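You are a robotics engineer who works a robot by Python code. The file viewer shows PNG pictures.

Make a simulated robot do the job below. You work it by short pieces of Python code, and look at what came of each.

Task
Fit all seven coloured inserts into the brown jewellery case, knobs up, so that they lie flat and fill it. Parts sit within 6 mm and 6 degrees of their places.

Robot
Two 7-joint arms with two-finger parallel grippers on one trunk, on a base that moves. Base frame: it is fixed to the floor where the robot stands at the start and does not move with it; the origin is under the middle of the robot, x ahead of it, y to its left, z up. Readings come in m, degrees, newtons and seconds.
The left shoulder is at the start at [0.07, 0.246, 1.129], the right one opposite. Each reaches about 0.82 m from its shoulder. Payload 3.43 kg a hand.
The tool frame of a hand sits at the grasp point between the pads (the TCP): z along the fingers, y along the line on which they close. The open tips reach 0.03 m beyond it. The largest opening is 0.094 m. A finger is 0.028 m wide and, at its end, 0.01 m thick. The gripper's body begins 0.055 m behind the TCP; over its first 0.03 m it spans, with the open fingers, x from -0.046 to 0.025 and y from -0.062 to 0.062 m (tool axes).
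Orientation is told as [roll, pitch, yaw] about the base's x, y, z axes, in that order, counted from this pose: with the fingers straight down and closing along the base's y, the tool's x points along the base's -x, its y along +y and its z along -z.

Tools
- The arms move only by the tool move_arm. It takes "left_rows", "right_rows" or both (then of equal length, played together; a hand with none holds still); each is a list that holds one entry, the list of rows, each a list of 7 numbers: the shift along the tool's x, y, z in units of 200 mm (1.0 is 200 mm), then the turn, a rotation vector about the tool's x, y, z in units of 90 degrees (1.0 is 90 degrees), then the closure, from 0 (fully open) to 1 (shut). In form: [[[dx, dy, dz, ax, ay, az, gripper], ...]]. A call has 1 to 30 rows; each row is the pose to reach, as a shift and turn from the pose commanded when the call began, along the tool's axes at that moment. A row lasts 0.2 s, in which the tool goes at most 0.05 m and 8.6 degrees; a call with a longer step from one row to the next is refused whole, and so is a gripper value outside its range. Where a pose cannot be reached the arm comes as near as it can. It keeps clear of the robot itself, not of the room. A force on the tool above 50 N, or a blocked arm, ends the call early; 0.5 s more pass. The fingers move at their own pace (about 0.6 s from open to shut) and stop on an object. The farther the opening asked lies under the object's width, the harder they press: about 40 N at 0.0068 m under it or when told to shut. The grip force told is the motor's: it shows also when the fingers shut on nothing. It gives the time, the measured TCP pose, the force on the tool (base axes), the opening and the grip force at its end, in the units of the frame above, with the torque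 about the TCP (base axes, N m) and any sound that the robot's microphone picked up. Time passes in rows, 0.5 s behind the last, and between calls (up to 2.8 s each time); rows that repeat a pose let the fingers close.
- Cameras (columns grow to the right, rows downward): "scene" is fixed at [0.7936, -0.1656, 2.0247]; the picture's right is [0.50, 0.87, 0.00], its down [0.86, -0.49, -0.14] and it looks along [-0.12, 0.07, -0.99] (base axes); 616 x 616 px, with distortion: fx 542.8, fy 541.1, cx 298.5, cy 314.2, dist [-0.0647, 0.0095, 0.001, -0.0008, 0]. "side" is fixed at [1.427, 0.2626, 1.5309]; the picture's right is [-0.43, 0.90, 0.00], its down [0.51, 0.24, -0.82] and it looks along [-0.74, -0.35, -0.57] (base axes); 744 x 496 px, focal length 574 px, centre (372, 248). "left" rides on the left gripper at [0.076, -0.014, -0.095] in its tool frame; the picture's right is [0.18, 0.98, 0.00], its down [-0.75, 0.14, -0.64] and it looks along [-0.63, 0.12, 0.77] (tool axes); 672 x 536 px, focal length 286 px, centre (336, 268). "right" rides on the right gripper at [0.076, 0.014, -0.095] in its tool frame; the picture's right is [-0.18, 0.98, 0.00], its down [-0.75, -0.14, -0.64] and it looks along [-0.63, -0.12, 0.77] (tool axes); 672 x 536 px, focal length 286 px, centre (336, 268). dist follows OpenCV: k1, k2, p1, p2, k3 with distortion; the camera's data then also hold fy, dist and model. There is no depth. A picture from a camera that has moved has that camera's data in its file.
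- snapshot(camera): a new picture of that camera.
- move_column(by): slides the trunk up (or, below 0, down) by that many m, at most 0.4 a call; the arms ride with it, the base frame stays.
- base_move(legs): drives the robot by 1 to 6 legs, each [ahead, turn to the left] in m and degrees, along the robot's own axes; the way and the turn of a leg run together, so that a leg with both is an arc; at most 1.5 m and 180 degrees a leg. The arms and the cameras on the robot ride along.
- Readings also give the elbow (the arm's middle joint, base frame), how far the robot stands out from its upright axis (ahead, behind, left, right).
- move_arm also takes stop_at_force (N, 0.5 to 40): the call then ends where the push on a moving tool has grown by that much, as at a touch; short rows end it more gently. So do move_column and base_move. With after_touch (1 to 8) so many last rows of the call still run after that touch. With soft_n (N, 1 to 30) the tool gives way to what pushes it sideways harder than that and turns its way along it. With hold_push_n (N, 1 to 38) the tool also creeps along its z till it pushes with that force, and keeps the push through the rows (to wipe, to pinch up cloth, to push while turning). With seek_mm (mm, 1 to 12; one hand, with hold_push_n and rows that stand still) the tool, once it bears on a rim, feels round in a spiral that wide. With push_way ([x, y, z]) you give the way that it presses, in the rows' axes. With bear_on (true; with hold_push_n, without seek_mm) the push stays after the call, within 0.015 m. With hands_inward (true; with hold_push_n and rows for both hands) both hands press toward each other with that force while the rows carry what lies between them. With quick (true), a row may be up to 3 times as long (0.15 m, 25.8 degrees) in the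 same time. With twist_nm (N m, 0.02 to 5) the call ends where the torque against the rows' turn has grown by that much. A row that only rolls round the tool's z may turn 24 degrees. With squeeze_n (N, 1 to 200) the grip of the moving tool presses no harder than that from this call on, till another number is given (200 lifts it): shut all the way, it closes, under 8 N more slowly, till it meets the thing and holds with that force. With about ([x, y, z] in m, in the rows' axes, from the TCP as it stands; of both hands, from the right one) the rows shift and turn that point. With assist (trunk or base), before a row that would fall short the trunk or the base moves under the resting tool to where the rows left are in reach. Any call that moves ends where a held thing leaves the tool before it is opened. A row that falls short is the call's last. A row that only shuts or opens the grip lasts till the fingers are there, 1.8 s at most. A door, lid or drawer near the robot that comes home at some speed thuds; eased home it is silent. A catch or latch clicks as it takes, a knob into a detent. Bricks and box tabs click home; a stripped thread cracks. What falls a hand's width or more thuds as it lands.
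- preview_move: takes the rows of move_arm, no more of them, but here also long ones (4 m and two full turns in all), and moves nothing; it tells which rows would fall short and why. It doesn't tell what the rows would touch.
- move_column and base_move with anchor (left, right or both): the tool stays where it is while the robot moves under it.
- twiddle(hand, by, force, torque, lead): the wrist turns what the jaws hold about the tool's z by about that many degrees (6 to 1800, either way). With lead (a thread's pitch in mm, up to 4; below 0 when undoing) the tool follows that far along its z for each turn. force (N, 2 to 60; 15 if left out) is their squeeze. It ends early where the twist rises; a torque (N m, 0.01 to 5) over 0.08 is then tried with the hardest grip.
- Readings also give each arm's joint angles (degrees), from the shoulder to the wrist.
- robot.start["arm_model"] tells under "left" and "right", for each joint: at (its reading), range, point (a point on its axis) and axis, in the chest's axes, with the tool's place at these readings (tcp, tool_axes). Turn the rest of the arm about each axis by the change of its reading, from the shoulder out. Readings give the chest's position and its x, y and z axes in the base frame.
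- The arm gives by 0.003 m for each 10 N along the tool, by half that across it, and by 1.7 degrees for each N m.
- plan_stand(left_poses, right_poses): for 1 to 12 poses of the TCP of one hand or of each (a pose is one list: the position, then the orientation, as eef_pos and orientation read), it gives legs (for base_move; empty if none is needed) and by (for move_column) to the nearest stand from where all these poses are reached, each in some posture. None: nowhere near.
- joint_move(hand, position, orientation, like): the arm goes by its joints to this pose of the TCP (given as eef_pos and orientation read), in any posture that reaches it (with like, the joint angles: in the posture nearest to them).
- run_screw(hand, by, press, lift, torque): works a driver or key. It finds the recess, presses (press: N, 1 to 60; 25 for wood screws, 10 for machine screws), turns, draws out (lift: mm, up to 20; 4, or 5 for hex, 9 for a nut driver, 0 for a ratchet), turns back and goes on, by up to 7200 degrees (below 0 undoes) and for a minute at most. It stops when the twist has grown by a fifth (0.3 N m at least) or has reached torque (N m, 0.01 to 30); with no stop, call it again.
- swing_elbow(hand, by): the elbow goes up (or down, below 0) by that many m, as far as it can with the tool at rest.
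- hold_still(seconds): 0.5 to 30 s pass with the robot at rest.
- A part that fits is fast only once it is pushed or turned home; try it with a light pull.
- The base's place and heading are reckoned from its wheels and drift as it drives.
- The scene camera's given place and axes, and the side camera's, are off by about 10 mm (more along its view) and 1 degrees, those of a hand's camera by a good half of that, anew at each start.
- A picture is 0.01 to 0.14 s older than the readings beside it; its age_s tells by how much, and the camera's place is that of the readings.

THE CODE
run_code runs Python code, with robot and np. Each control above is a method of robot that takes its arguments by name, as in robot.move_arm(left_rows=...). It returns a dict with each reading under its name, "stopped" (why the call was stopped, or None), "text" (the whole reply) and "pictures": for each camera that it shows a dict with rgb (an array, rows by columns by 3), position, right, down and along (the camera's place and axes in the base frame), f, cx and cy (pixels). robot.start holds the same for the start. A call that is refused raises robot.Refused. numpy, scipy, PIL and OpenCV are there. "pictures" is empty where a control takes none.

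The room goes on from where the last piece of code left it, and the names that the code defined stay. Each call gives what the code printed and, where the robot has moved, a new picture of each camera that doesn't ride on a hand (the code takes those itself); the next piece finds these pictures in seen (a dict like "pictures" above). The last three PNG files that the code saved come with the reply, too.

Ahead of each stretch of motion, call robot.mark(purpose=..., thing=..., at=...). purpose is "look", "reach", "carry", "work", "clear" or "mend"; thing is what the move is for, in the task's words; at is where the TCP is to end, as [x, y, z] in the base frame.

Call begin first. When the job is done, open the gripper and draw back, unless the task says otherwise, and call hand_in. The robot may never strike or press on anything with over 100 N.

Request:
begin()

```text
The code runs in /workdir/runs/start0.
time_s: 0.0
left_eef_pos: [0.5718, 0.1315, 1.1361]
left_orientation: [0.0, 0.1, 0.2]
left_force: [0.3, 0.2, -0.7]
left_moment: [0.01, -0.01, 0.01]
left_grip_width: 0.0942
left_gripper_force: 0.0
left_joint angles: [147.5, -3.6, 15.3, 68.0, 23.5, -95.3, 44.6]
left_elbow: [0.2499, 0.2204, 1.356]
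right_eef_pos: [0.4377, -0.3175, 1.1426]
right_orientation: [0.0, 0.0, -0.1]
right_force: [0.4, 0.2, 0.6]
right_moment: [-0.03, 0.03, 0.05]
right_grip_width: 0.0938
right_gripper_force: 0.1
right_joint angles: [169.6, -19.5, -25.8, 105.7, 48.9, -88.4, -4.3]
right_elbow: [0.147, -0.1609, 1.3986]
trunk travel left (down, up): [-0.709, 0.131]
robot x, y, heading: [0.0016, -0.0012, 0.4]
stands out: [0.632, 0.272, 0.309, 0.38]
chest position: [-0.0005, 0.0002, 1.1299]
chest axes: [[1.0, 0.0, -0.0001], [0.0, 1.0, 0.0], [0.0001, 0.0, 1.0]]
at 0 s; pictures: scene, side
```

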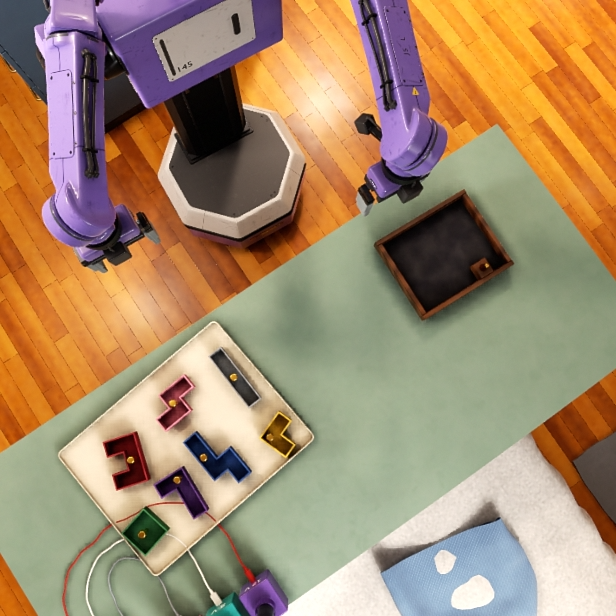

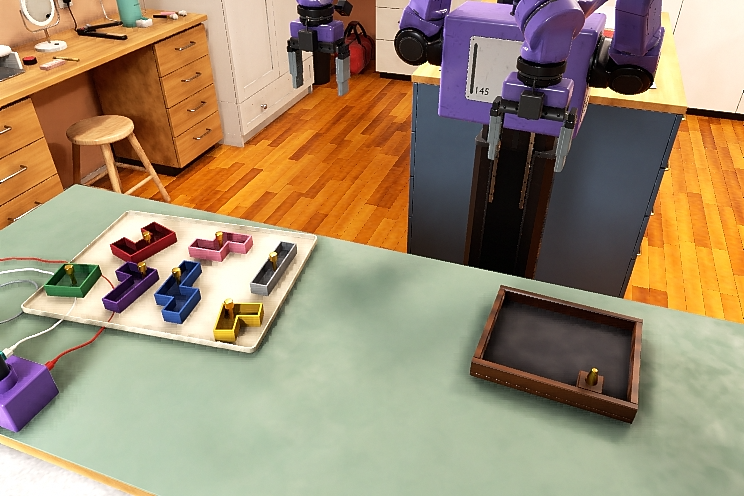

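```python
from PIL import Image
import cv2
print(robot.start.keys())
for k,v in robot.start['pictures'].items():
    print(k,{a:(b if a!='rgb' else b.shape) for a,b in v.items()})
S=robot.start['pictures']
def save(img,name,box=None,s=1):
    im=Image.fromarray(np.asarray(img).astype(np.uint8))
    if box: im=im.crop(box)
    if s!=1: im=im.resize((int(im.width*s),int(im.height*s)),Image.BICUBIC)
    im.save(name)
save(S['scene']['rgb'],'a.png',(50,310,330,590),4)
save(S['scene']['rgb'],'b.png',(360,175,530,335),6)
save(S['side']['rgb'],'c.png',(10,195,330,365),4)
print(robot.start['arm_model'])
```

```text
dict_keys(['stopped', 'text', 'time_s', 'left_eef_pos', 'left_orientation', 'left_force', 'left_moment', 'left_grip_width', 'left_gripper_force', 'left_joint angles', 'left_elbow', 'right_eef_pos', 'right_orientation', 'right_force', 'right_moment', 'right_grip_width', 'right_gripper_force', 'right_joint angles', 'right_elbow', 'trunk travel left (down, up)', 'robot x, y, heading', 'stands out', 'chest position', 'chest axes', 'pictures', 'arm_model'])
scene {'position': array([ 0.7936, -0.1656,  2.0247]), 'right': array([0.4971, 0.8677, 0.    ]), 'down': array([ 0.8595, -0.4925, -0.1367]), 'along': array([-0.1186,  0.068 , -0.9906]), 'f': 542.8, 'cx': 298.5, 'cy': 314.2, 'fy': 541.1, 'dist': array([-0.0647,  0.0095,  0.001 , -0.0008,  0.    ]), 'model': 'radial', 'age_s': 0.096, 'rgb': (616, 616, 3)}
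right {'position': array([ 0.3619, -0.3042,  1.2386]), 'right': array([ 1.835e-01,  9.830e-01, -3.000e-04]), 'down': array([ 0.7534, -0.1405,  0.6423]), 'along': array([ 0.6314, -0.1182, -0.7665]), 'f': 285.7, 'cx': 336.0, 'cy': 268.0, 'age_s': 0.064, 'rgb': (536, 672, 3)}
left {'position': array([0.4951, 0.1178, 1.2314]), 'right': array([-1.851e-01,  9.827e-01, -7.000e-04]), 'down': array([0.7538, 0.1424, 0.6414]), 'along': array([ 0.6304,  0.1181, -0.7672]), 'f': 285.7, 'cx': 336.0, 'cy': 268.0, 'age_s': 0.082, 'rgb': (536, 672, 3)}
side {'position': array([1.427 , 0.2626, 1.5309]), 'right': array([-0.4288,  0.9034,  0.    ]), 'down': array([ 0.5137,  0.2438, -0.8226]), 'along': array([-0.7432, -0.3527, -0.5686]), 'f': 573.8, 'cx': 372.0, 'cy': 248.0, 'age_s': 0.096, 'rgb': (496, 744, 3)}
{'left': {'at': [147.46, -3.63, 15.29, 68.04, 23.49, -95.33, 44.63], 'range': [[-66.0, 170.0], [-23.0, 147.0], [-147.0, 147.0], [2.0, 144.0], [-164.0, 164.0], [-164.0, 164.0], [-172.0, 172.0]], 'point': [[0.0698, 0.1771, 0.0001], [0.0698, 0.2463, 0.0001], [0.1165, 0.2408, 0.0732], [0.2491, 0.2202, 0.2279], [0.3563, 0.1927, 0.2377], [0.5715, 0.1318, 0.1969], [0.5716, 0.1318, 0.1419]], 'axis': [[0.0, -1.0, 0.0], [-0.8431, 0.0, 0.5378], [-0.5367, 0.0633, -0.8414], [0.2552, 0.9627, -0.0904], [-0.9466, 0.2678, 0.1795], [-0.6081, -0.6169, 0.4997], [-0.001, 0.0001, 1.0]], 'slides': [False, False, False, False, False, False, False], 'tcp': [0.5717, 0.1318, 0.0069], 'tool_axes': [[-1.0, -0.0011, -0.0009], [-0.0011, 1.0, -0.0001], [0.001, -0.0001, -1.0]]}, 'right': {'at': [169.6, -19.53, -25.77, 105.74, 48.86, -88.4, -4.35], 'range': [[-66.0, 170.0], [-23.0, 147.0], [-147.0, 147.0], [2.0, 144.0], [-164.0, 164.0], [-164.0, 164.0], [-172.0, 172.0]], 'point': [[0.0698, -0.177, 0.0001], [0.0698, -0.2462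, 0.0001], [0.0846, -0.2172, 0.0806], [0.1461, -0.1616, 0.2679], [0.2473, -0.2073, 0.2653], [0.4365, -0.3176, 0.2038], [0.4365, -0.3176, 0.1488]], 'axis': [[0.0, -1.0, 0.0], [0.9836, 0.0, -0.1804], [0.17, 0.3343, 0.927], [0.3733, 0.8487, -0.3746], [0.8316, -0.4851, -0.2702], [-0.0648, -0.8635, -0.5002], [0.001, 0.0, -1.0]], 'slides': [False, False, False, False, False, False, False], 'tcp': [0.4367, -0.3176, 0.0138], 'tool_axes': [[-1.0, -0.0004, -0.001], [-0.0004, 1.0, 0.0], [0.001, 0.0, -1.0]]}}
at 0 s; pictures: a.png, b.png, c.png
```

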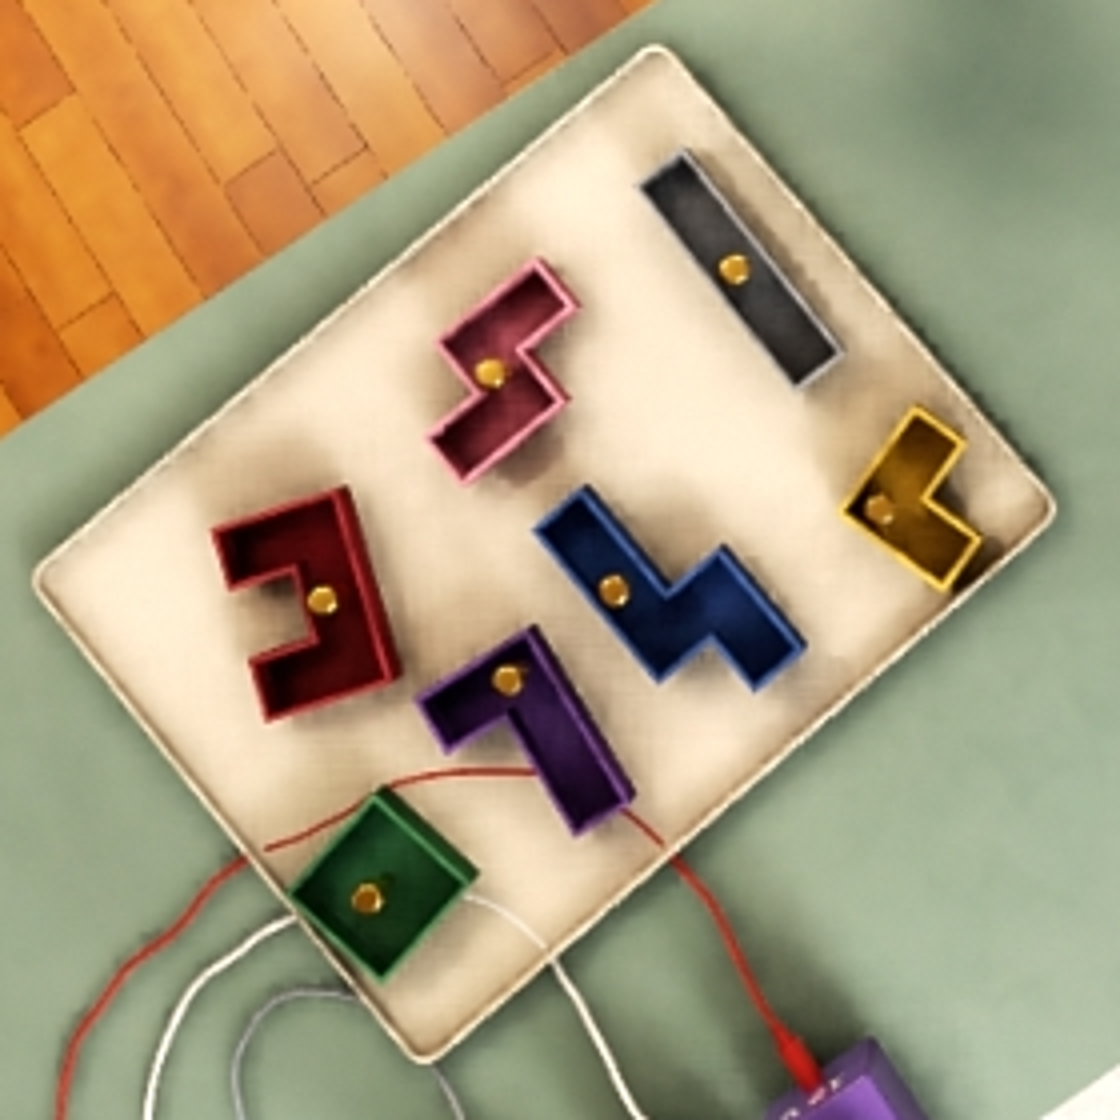

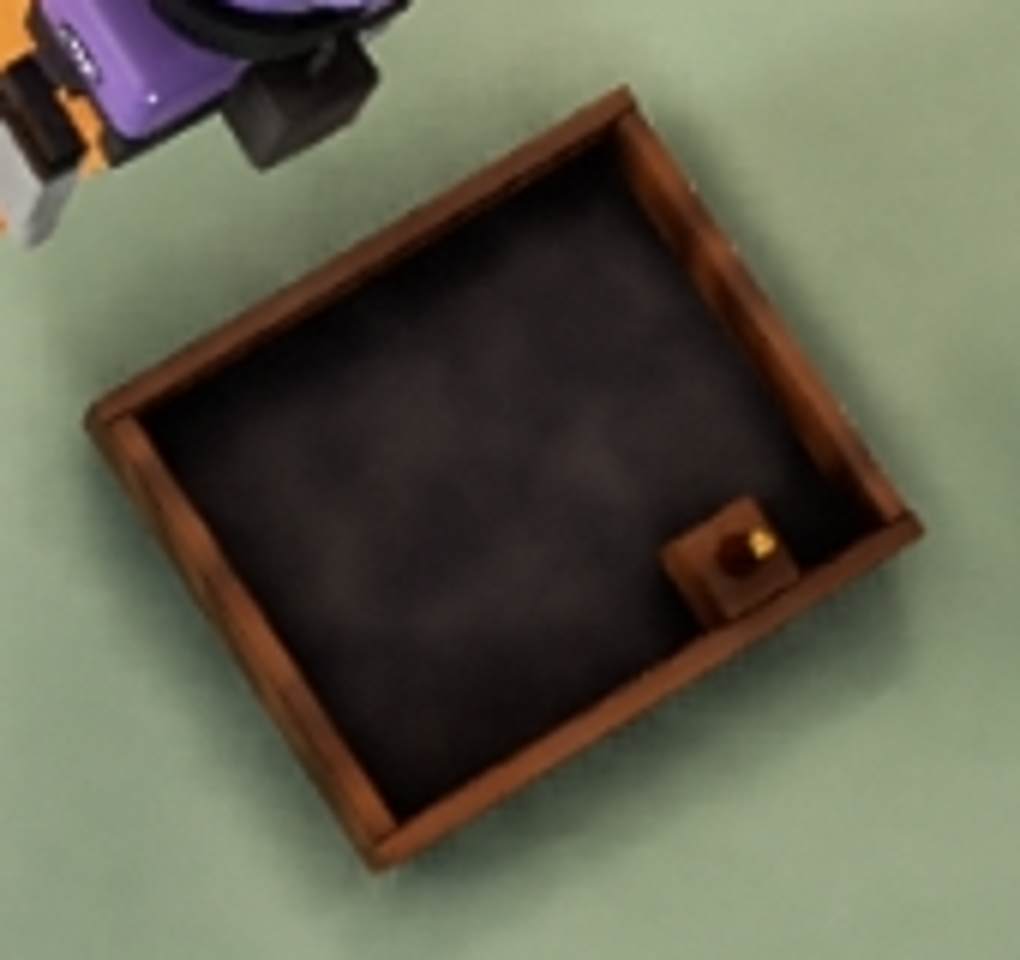

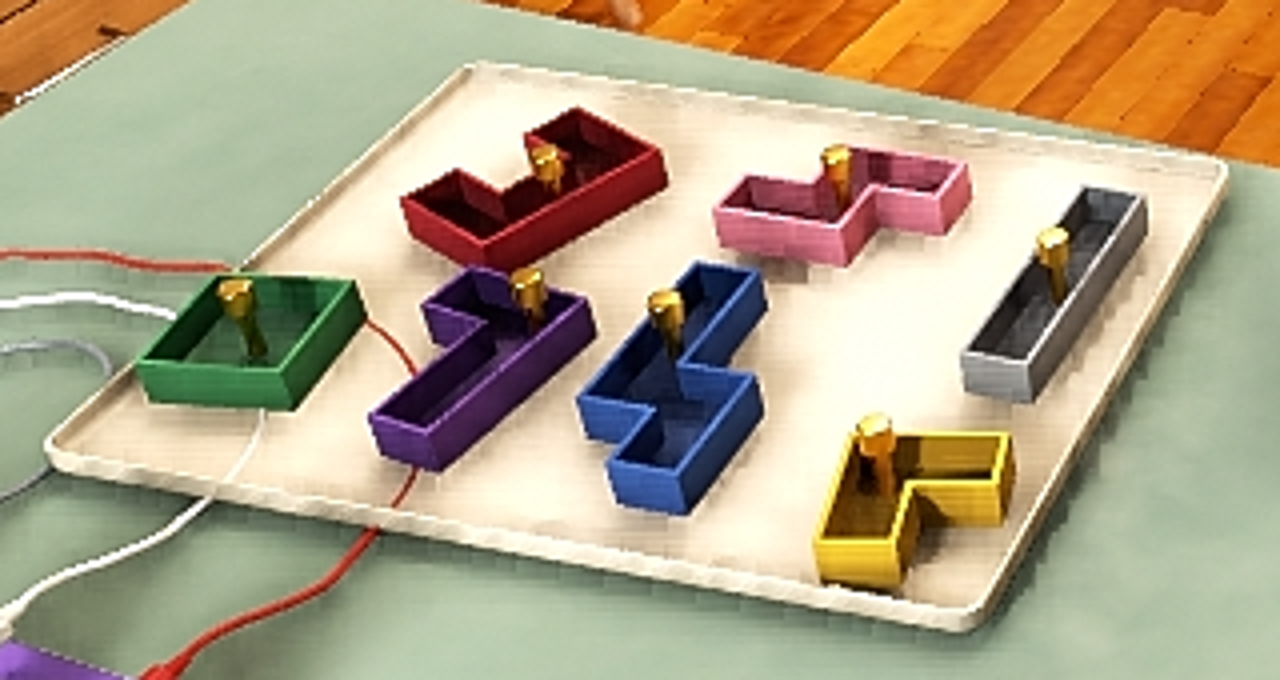

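```python
save(S['left']['rgb'],'a.png',None,2)
save(S['right']['rgb'],'b.png',None,2)
save(S['side']['rgb'],'c.png',(450,265,670,435),6)
```

```text
at 0 s; pictures: a.png, b.png, c.png
```

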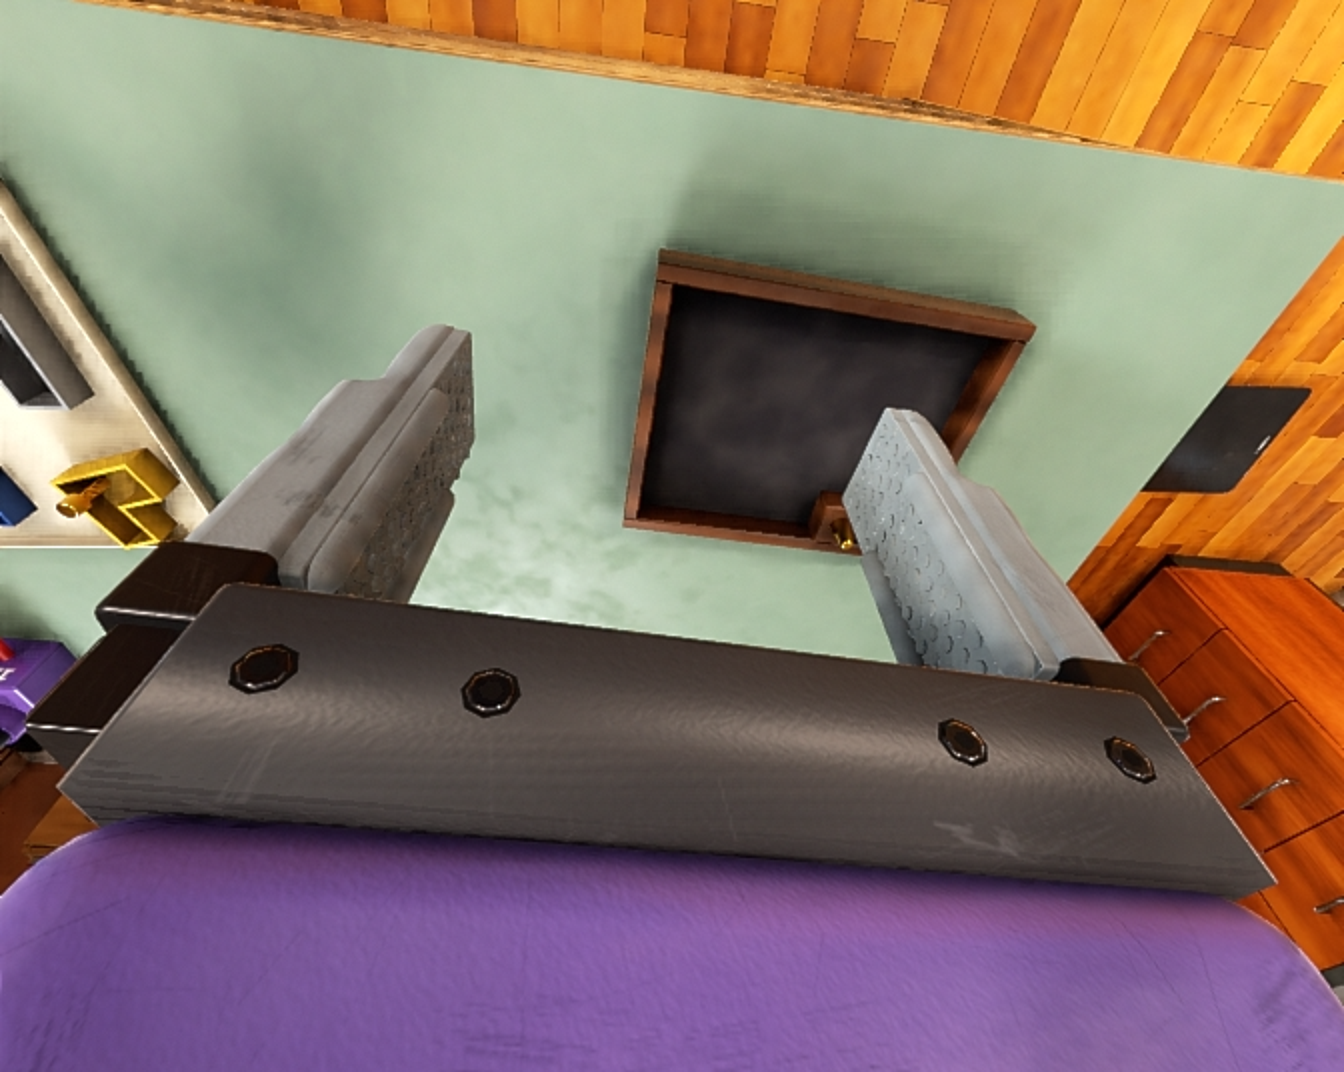

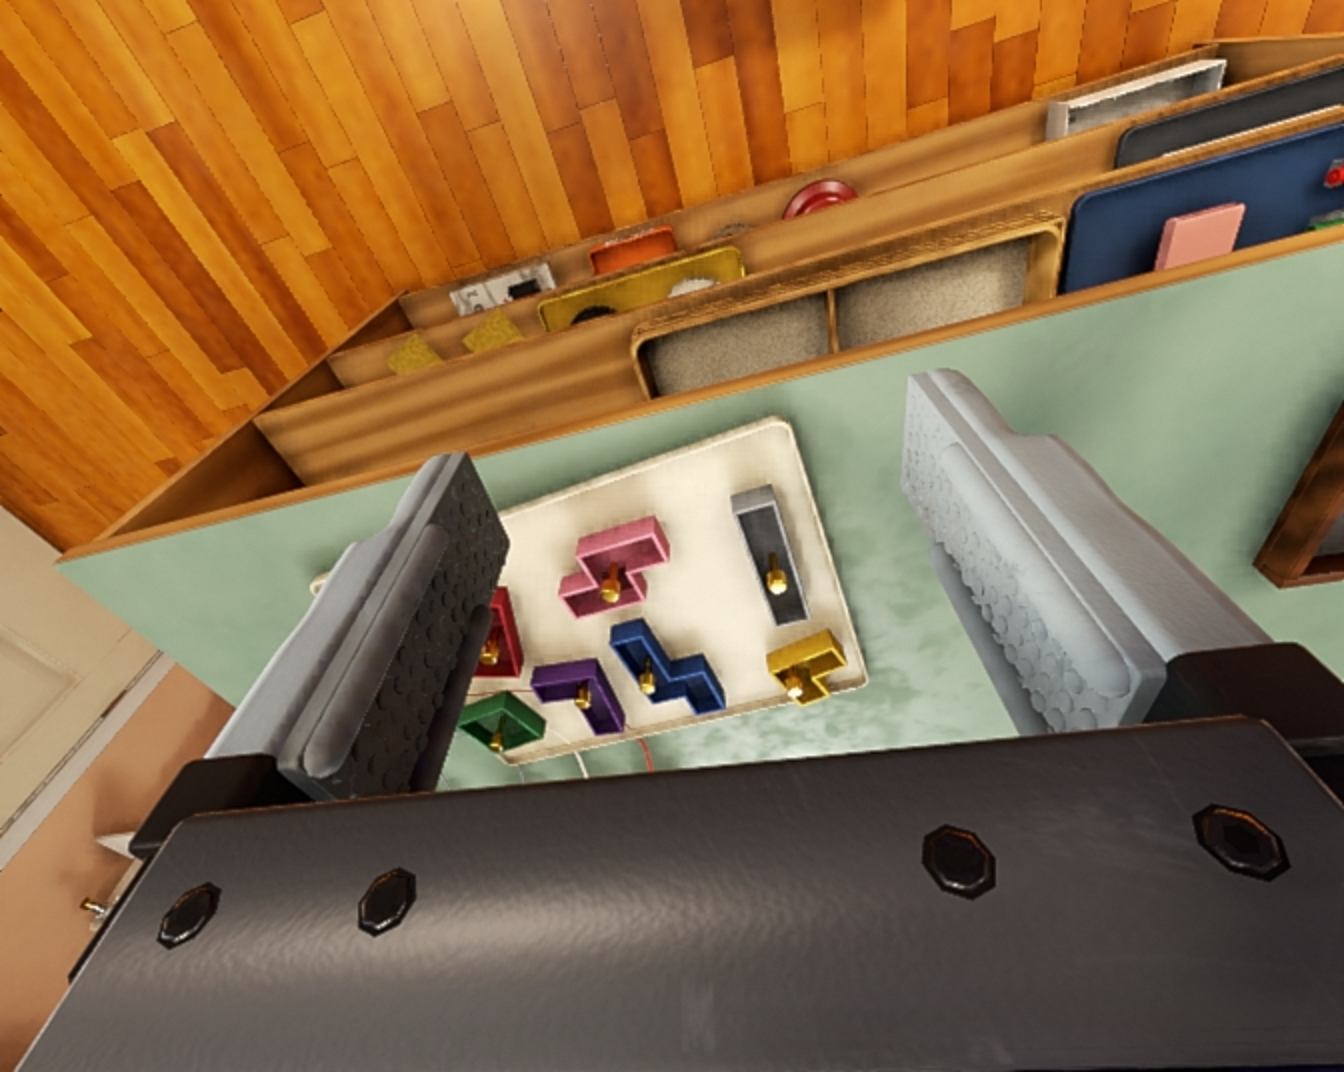

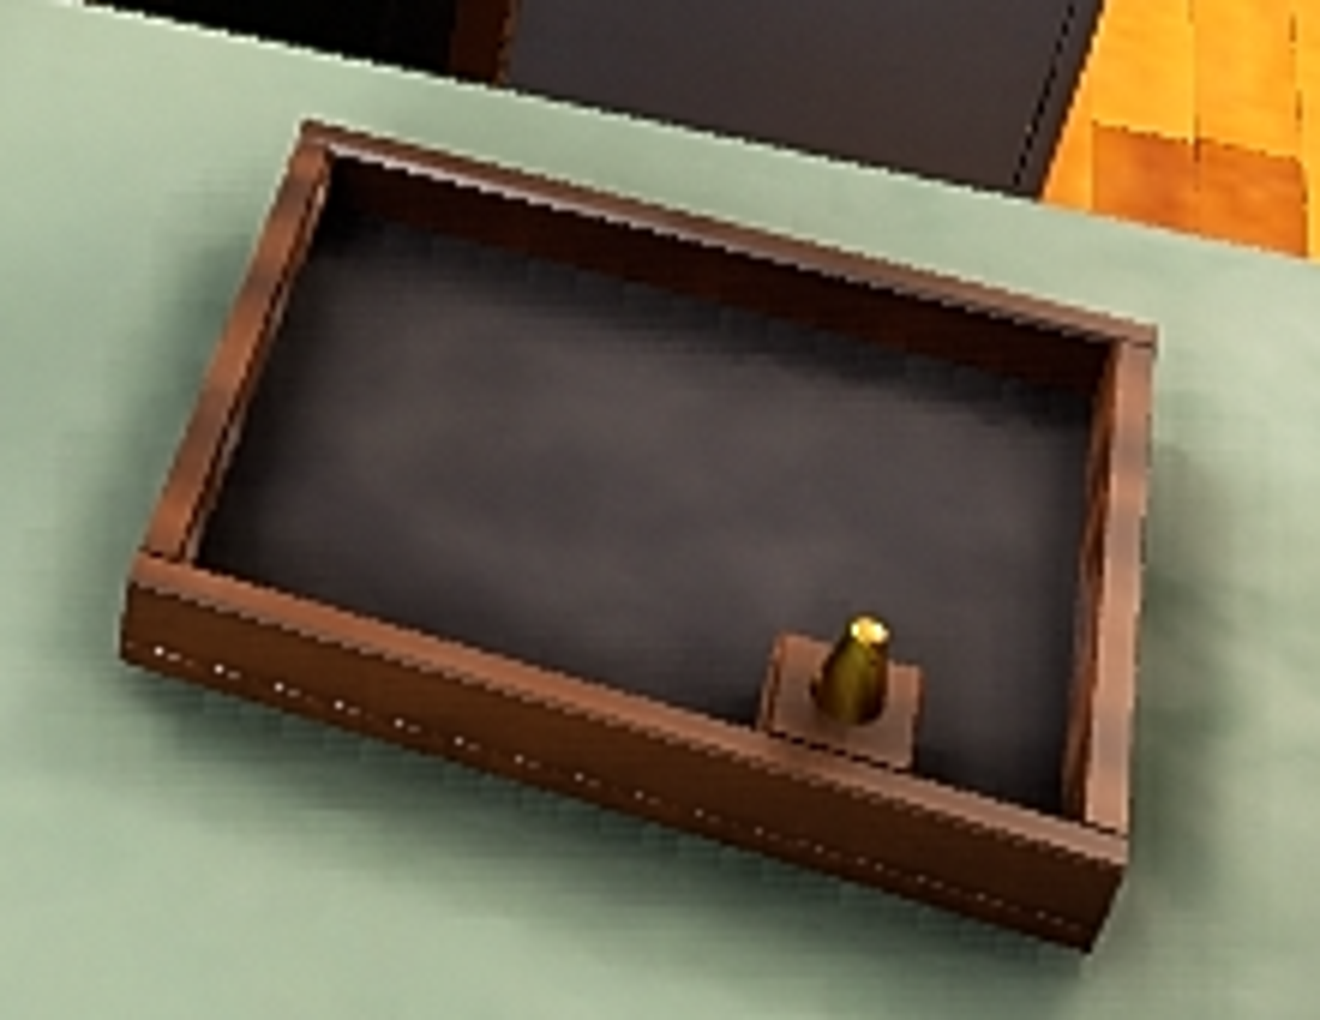

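```python
from scipy.spatial.transform import Rotation as Rot
from scipy.optimize import least_squares
def camR(c): 
    R=np.array([c['right'],c['down'],c['along']],float); U,_,V=np.linalg.svd(R); return U@V
def proj(c,P):
    P=np.atleast_2d(P); q=(P-c['position'])@camR(c).T
    x=q[:,0]/q[:,2]; y=q[:,1]/q[:,2]
    if 'dist' in c:
        k1,k2,p1,p2,k3=c['dist']; r2=x*x+y*y; k=1+k1*r2+k2*r2*r2+k3*r2**3
        x,y=x*k+2*p1*x*y+p2*(r2+2*x*x), y*k+p1*(r2+2*y*y)+2*p2*x*y
    return np.c_[c['f']*x+c['cx'],c.get('fy',c['f'])*y+c['cy']]
def ray(c,uv):
    uv=np.atleast_2d(np.array(uv,float))
    K=np.array([[c['f'],0,c['cx']],[0,c.get('fy',c['f']),c['cy']],[0,0,1]])
    n=cv2.undistortPoints(uv[:,None,:],K,np.array(c.get('dist',np.zeros(5)),float))[:,0]
    d=np.c_[n,np.ones(len(n))]@camR(c); return d/np.linalg.norm(d,axis=1)[:,None]
def onz(c,uv,z):
    d=ray(c,uv); return c['position']+d*((z-c['position'][2])/d[:,2])[:,None]
def tri(obs):
    A=np.zeros((3,3));b=np.zeros(3)
    for c,uv in obs:
        d=ray(c,uv)[0];M=np.eye(3)-np.outer(d,d);A+=M;b+=M@c['position']
    P=np.linalg.solve(A,b); return P,[np.round(proj(c,P)[0]-uv,1) for c,uv in obs]
np.set_printoptions(precision=4,suppress=True,linewidth=160)
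sa=lambda x,y:('scene',np.array([50+x/4,310+y/4]))
sb=lambda x,y:('scene',np.array([360+x/6,175+y/6]))
da=lambda x,y:('side',np.array([10+x/4,195+y/4]))
db=lambda x,y:('side',np.array([450+x/6,265+y/6]))
L_=lambda x,y:('left',np.array([x/2,y/2])); R_=lambda x,y:('right',np.array([x/2,y/2]))
pts={
'kgrey':[sa(734,269),da(1053,236),R_(777,583)],
'kpink':[sa(489,373),da(836,152),R_(610,594)],
'kred':[sa(321,600),da(544,153),R_(488,657)],
'kblue':[sa(613,591),da(665,298),R_(647,686)],
'kpurple':[sa(507,681),da(527,275),R_(582,702)],
'kgreen':[sa(367,898),da(236,287),R_(495,746)],
'kyellow':[sa(878,510),da(875,423),R_(794,688),L_(68,505)],
'g1':[sa(686,150),da(1146,194),R_(775,502)],
'g2':[sa(640,187),da(1087,188),R_(734,512)],
'g3':[sa(799,388),da(962,352),R_(777,626)],
'g4':[sa(843,352),da(1028,362),R_(808,620)],
'c1':[sb(83,420),db(303,122),L_(659,263)],
'c2':[sb(627,85),db(1160,328),L_(1036,326)],
'c3':[sb(925,532),db(1127,864)],
'c4':[sb(375,872),db(130,580),L_(623,527)],
'post':[sb(762,543),db(868,630),L_(847,545)],
'y1':[sa(843,513),da(853,432),R_(768,667),L_(52,484)],
'y2':[sa(917,405),da(1011,433),R_(833,641),L_(134,456)],
'y3':[sa(946,591),da(814,543),R_(805,705),L_(127,548)],
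}
for k,v in pts.items():
    print(k,*tri([(S[c],uv) for c,uv in v]))
```

```text
kgrey [ 0.707  -0.278   0.9039] [array([-3.5,  2.1]), array([3.5, 1.5]), array([1.6, 1.6])]
kpink [ 0.6922 -0.4146  0.905 ] [array([-4.1,  2.9]), array([3.8, 1.1]), array([2.4, 1. ])]
kred [ 0.7522 -0.5458  0.9039] [array([-4.7,  4.1]), array([4.7, 0.7]), array([2.9, 0.2])]
kblue [ 0.8216 -0.411   0.9046] [array([-3.4,  3.6]), array([3.9, 0.5]), array([2. , 0.1])]
kpurple [ 0.8347 -0.48    0.905 ] [array([-3.7,  4. ]), array([4.1, 0.3]), array([ 2.3, -0.2])]
kgreen [ 0.8959 -0.595   0.9042] [array([-4.3,  5.4]), array([ 5.1, -0.4]), array([ 3.1, -1.1])]
kyellow [ 0.8453 -0.2755  0.8972] [array([-5.2,  0.3]), array([5. , 0.6]), array([-1.6, -4.6]), array([ 2.8, 11.3])]
g1 [ 0.6373 -0.2718  0.8864] [array([-3.9,  1.6]), array([3.1, 1.6]), array([2.1, 1.9])]
g2 [ 0.6424 -0.3032  0.8843] [array([-4.1,  1.9]), array([3.1, 1.5]), array([2.5, 1.6])]
g3 [ 0.7787 -0.2805  0.8866] [array([-3. ,  3.2]), array([4.1, 0.6]), array([1.3, 0.6])]
g4 [ 0.7734 -0.2509  0.8875] [array([-2.8,  2.9]), array([2.9, 0.4]), array([2. , 0.1])]
c1 [0.5944 0.1268 0.883 ] [array([-4.1, -3.9]), array([1.4, 2.7]), array([-1.5,  9.3])]
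c2 [0.5856 0.3649 0.884 ] [array([-5.1, -2.7]), array([0.4, 3.2]), array([1.3, 8.3])]
c3 [0.7936 0.3693 0.8962] [array([-0.,  0.]), array([ 0.1, -0. ])]
c4 [0.7923 0.1334 0.8768] [array([-3.1, -2.1]), array([0.6, 2.9]), array([0.1, 3.8])]
post [0.7588 0.3066 0.903 ] [array([-4.5, -2.2]), array([0.7, 4. ]), array([1.3, 5.3])]
y1 [ 0.8385 -0.2957  0.8787] [array([-6. ,  0.7]), array([4.9, 1. ]), array([-0.4, -2.6]), array([3.8, 8.9])]
y2 [ 0.808  -0.2329  0.8759] [array([-5.3, -0.4]), array([5.5, 1.8]), array([-1.7, -4.3]), array([ 0.9, 11.9])]
y3 [ 0.9013 -0.2661  0.8808] [array([-4.4,  0.9]), array([ 5.7, -0.4]), array([-2.6, -4.4]), array([3.2, 9.8])]
at 0 s; pictures: none, as the robot has not moved
```

```python
corn={
'grey':[(686,150),(640,187),(799,388),(843,352)],
'pink':[(540,257),(439,343),(474,395),(428,437),(465,484),(569,400),(528,352),(580,306)],
'red':[(340,487),(212,529),(229,591),(293,571),(314,642),(249,660),(268,722),(394,682)],
'blue':[(582,487),(534,529),(658,683),(712,641),(754,692),(805,651),(721,547),(668,590)],
'purple':[(532,627),(415,701),(447,754),(507,716),(577,837),(630,803)],
'green':[(383,789),(290,893),(382,981),(475,876)],
'yellow':[(917,405),(843,513),(946,591),(983,538),(931,497),(967,441)]}
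R2=lambda a:np.array([[np.cos(a),-np.sin(a)],[np.sin(a),np.cos(a)]])
from matplotlib.path import Path as MPath
```

```text
Traceback (most recent call last):
  File "code4", line 11, in <module>
    from matplotlib.path import Path as MPath
ModuleNotFoundError: No module named 'matplotlib'
at 0 s; pictures: none, as the robot has not moved
```

```python
PC={}
for k,v in corn.items():
    P=onz(S['scene'],[sa(*q)[1] for q in v],0.885)[:,:2]
    e=np.roll(P,-1,0)-P; l=np.linalg.norm(e,axis=1)
    a=np.angle(np.sum(l**2*np.exp(4j*np.arctan2(e[:,1],e[:,0]))))/4
    Q=P@R2(a); n=np.round((Q-Q.min(0)+0.001)/0.0345).astype(int)
    area=0.5*np.sum(n[:,0]*np.roll(n[:,1],-1)-n[:,1]*np.roll(n[:,0],-1))
    cells=[(i,j) for i in range(5) for j in range(5) if cv2.pointPolygonTest(n.astype(np.float32),(i+.5,j+.5),False)>0]
    kn=onz(S['scene'],pts['k'+k][0][1],0.905)[0,:2]@R2(a)
    kn=(kn-(Q.min(0)+Q.max(0))/2)/0.0355+n.max(0)/2
    PC[k]=dict(n=n,cells=cells,a=a,kn=kn)
    print(k,np.degrees(a).round(1),area,n.tolist(),(l*1000).round(1),cells,kn,np.mean(cells,0)+.5)
P=onz(S['scene'],[sb(*q)[1] for q in [(83,420),(375,872),(925,532),(627,85)]],0.885)[:,:2]
e=np.roll(P,-1,0)-P; print(P,np.linalg.norm(e,axis=1),np.degrees(np.arctan2(e[:,1],e[:,0])))
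# case grid: i along x (5), j along y (6), post at (4,4)
def rotc(cells,r):
    c=np.array(cells)+.5; c=c@R2(r*np.pi/2).T; return np.round(c-.5).astype(int)
free={(i,j) for i in range(5) for j in range(6)}-{(4,4)}
sols=[]
def solve(free,rem,cur):
    if not rem: sols.append(dict(cur)); return
    f=min(free)
    for k in rem:
        seenS=set()
        for r in range(4):
            c=rotc(PC[k]['cells'],r); m=min(map(tuple,c)); t=np.array(f)-m
            s=frozenset(map(tuple,(c+t).tolist()))
            if s in seenS: continue
            seenS.add(s)
            if s<=free: solve(free-s,[x for x in rem if x!=k],cur+[(k,(r,t,s))])
solve(free,list(PC),[])
print(len(sols))
for s in sols:
    g=[['##']*6 for _ in range(5)]
    for k,(r,t,c) in s.items():
        for i,j in c: g[i][j]=k[0]+k[-1]
    print('\n'.join(' '.join(r) for r in g)); print({k:(v[0],v[1].tolist()) for k,v in s.items()})
```

```text
grey 9.0 4.0 [[0, 1], [0, 0], [4, 0], [4, 1]] [ 30.8 134.5  29.3 134.5] [(0, 0), (1, 0), (2, 0), (3, 0)] [1.9864 0.4549] [2.  0.5]
pink 10.4 4.0 [[0, 3], [0, 1], [1, 1], [1, 0], [2, 0], [2, 2], [1, 2], [1, 3]] [68.6 32.9 32.  31.2 68.6 33.1 35.8 33.4] [(0, 1), (0, 2), (1, 0), (1, 1)] [0.9617 1.426 ] [1.  1.5]
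red -12.0 5.0 [[0, 2], [0, 0], [1, 0], [1, 1], [2, 1], [2, 0], [3, 0], [3, 2]] [ 70.   33.1  34.8  37.9  34.9  33.   68.  103.6] [(0, 0), (0, 1), (1, 1), (2, 0), (2, 1)] [1.5018 1.4593] [1.5 1.1]
blue 10.3 5.0 [[0, 1], [0, 0], [3, 0], [3, 1], [4, 1], [4, 2], [2, 2], [2, 1]] [ 32.6 101.5  34.7  33.6  33.1  68.3  34.7  69.2] [(0, 0), (1, 0), (2, 0), (2, 1), (3, 1)] [1.5114 0.4823] [2.1 0.9]
purple 1.7 4.0 [[0, 2], [0, 0], [1, 0], [1, 1], [3, 1], [3, 2]] [ 70.5  31.5  36.   70.7  31.8 102.2] [(0, 0), (0, 1), (1, 1), (2, 1)] [0.5135 1.4492] [1.25 1.25]
green 18.7 4.0 [[0, 2], [0, 0], [2, 0], [2, 2]] [70.1 64.7 70.2 64.6] [(0, 0), (0, 1), (1, 0), (1, 1)] [0.9823 0.9281] [1. 1.]
yellow 24.7 3.0 [[0, 2], [0, 0], [2, 0], [2, 1], [1, 1], [1, 2]] [67.  66.2 32.9 34.  34.1 31.8] [(0, 0), (0, 1), (1, 0)] [0.4676 0.4626] [0.8333 0.8333]
[[0.6066 0.1295]
 [0.7995 0.1347]
 [0.7935 0.3747]
 [0.5966 0.3709]] [0.193  0.2401 0.197  0.2417] [   1.5417   91.4256 -178.9005  -87.6185]
1
pe be gy gy gy gy
pe be be rd rd rd
pe pe be rd pk rd
gn gn be yw pk pk
gn gn yw yw ## pk
{'purple': (2, [3, 2]), 'blue': (2, [4, 3]), 'grey': (1, [1, 2]), 'red': (1, [3, 3]), 'pink': (1, [5, 4]), 'green': (0, [3, 0]), 'yellow': (2, [5, 4])}
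at 0 s; pictures: none, as the robot has not moved
```

```python
SOL=sols[0]
R0=np.diag([-1.,1,-1])
def Rtool(o): return Rot.from_euler('xyz',o,degrees=True).as_matrix()@R0
for h in ['left','right']:
    p=np.array(robot.start[h+'_eef_pos']);R=Rtool(robot.start[h+'_orientation'])
    print(h,(S[h]['position']-p)@R,camR(S[h])@R)
    for sy in (-1,1):
        for x,z in [(0.014,0.03),(-0.014,0.03),(0.014,0),(-0.014,0)]:
            print(sy,x,z,2*proj(S[h],p+R@np.array([x,sy*0.047,z])), proj(S['side'],p+R@np.array([x,sy*0.047,z])))
print(onz(S['scene'],[(498,124),(300,252),(100,388),(0,452),(616,371),(380,540)],0.855))
print(onz(S['right'],[(28,281),(300,207),(672,122)],0.855))
a=Image.fromarray(S['right']['rgb']).crop((120,160,620,420)).resize((1500,780),Image.BICUBIC);a.save('a.png')
save(S['side']['rgb'],'b.png',(270,0,370,110),8)
save(S['side']['rgb'],'c.png',(470,70,600,190),8)
```

```text
left [ 0.0769 -0.0134 -0.0952] [[ 0.1816  0.9834  0.001 ]
 [-0.7532  0.1398 -0.6427]
 [-0.6322  0.116   0.7661]]
-1 0.014 0.03 [[479.8729 372.2958]] [[499.8337 163.1942]]
-1 -0.014 0.03 [[483.1845 472.3078]] [[495.3392 170.2142]]
-1 0.014 0 [[439.1193 438.9878]] [[502.1622 146.4819]]
-1 -0.014 0 [[448.7358 547.8391]] [[497.6366 153.2521]]
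1 0.014 0.03 [[864.7659 437.4338]] [[557.6268 174.3815]]
1 -0.014 0.03 [[825.3693 523.4588]] [[554.3092 181.9189]]
1 0.014 0 [[901.633  510.5606]] [[561.1381 157.2707]]
1 -0.014 0 [[850.8961 601.5547]] [[557.8391 164.5496]]
right [ 0.0758  0.0132 -0.096 ] [[-0.1818  0.9833  0.0003]
 [-0.7537 -0.1392 -0.6423]
 [-0.6316 -0.117   0.7664]]
-1 0.014 0.03 [[480.2132 432.0044]] [[307.0861  93.5812]]
-1 -0.014 0.03 [[519.5094 518.6786]] [[300.106   97.8346]]
-1 0.014 0 [[443.3167 504.035 ]] [[306.1538  79.44  ]]
-1 -0.014 0 [[493.9418 595.9447]] [[299.0551  83.5036]]
1 0.014 0.03 [[865.3529 366.5389]] [[346.8046 100.4617]]
1 -0.014 0.03 [[861.9381 467.3504]] [[340.3403 104.9624]]
1 0.014 0 [[906.2155 432.01  ]] [[346.4324  86.0146]]
1 -0.014 0 [[896.46   542.0037]] [[339.864  90.318]]
[[ 0.4951  0.5416  0.855 ]
 [ 0.5343 -0.0131  0.855 ]
 [ 0.5806 -0.5362  0.855 ]
 [ 0.5947 -0.7899  0.855 ]
 [ 1.1094  0.4571  0.855 ]
 [ 1.1505 -0.1744  0.855 ]]
[[ 0.6054 -0.9207  0.855 ]
 [ 0.5518 -0.3942  0.855 ]
 [ 0.5238  0.0845  0.855 ]]
at 0 s; pictures: a.png, b.png, c.png
```

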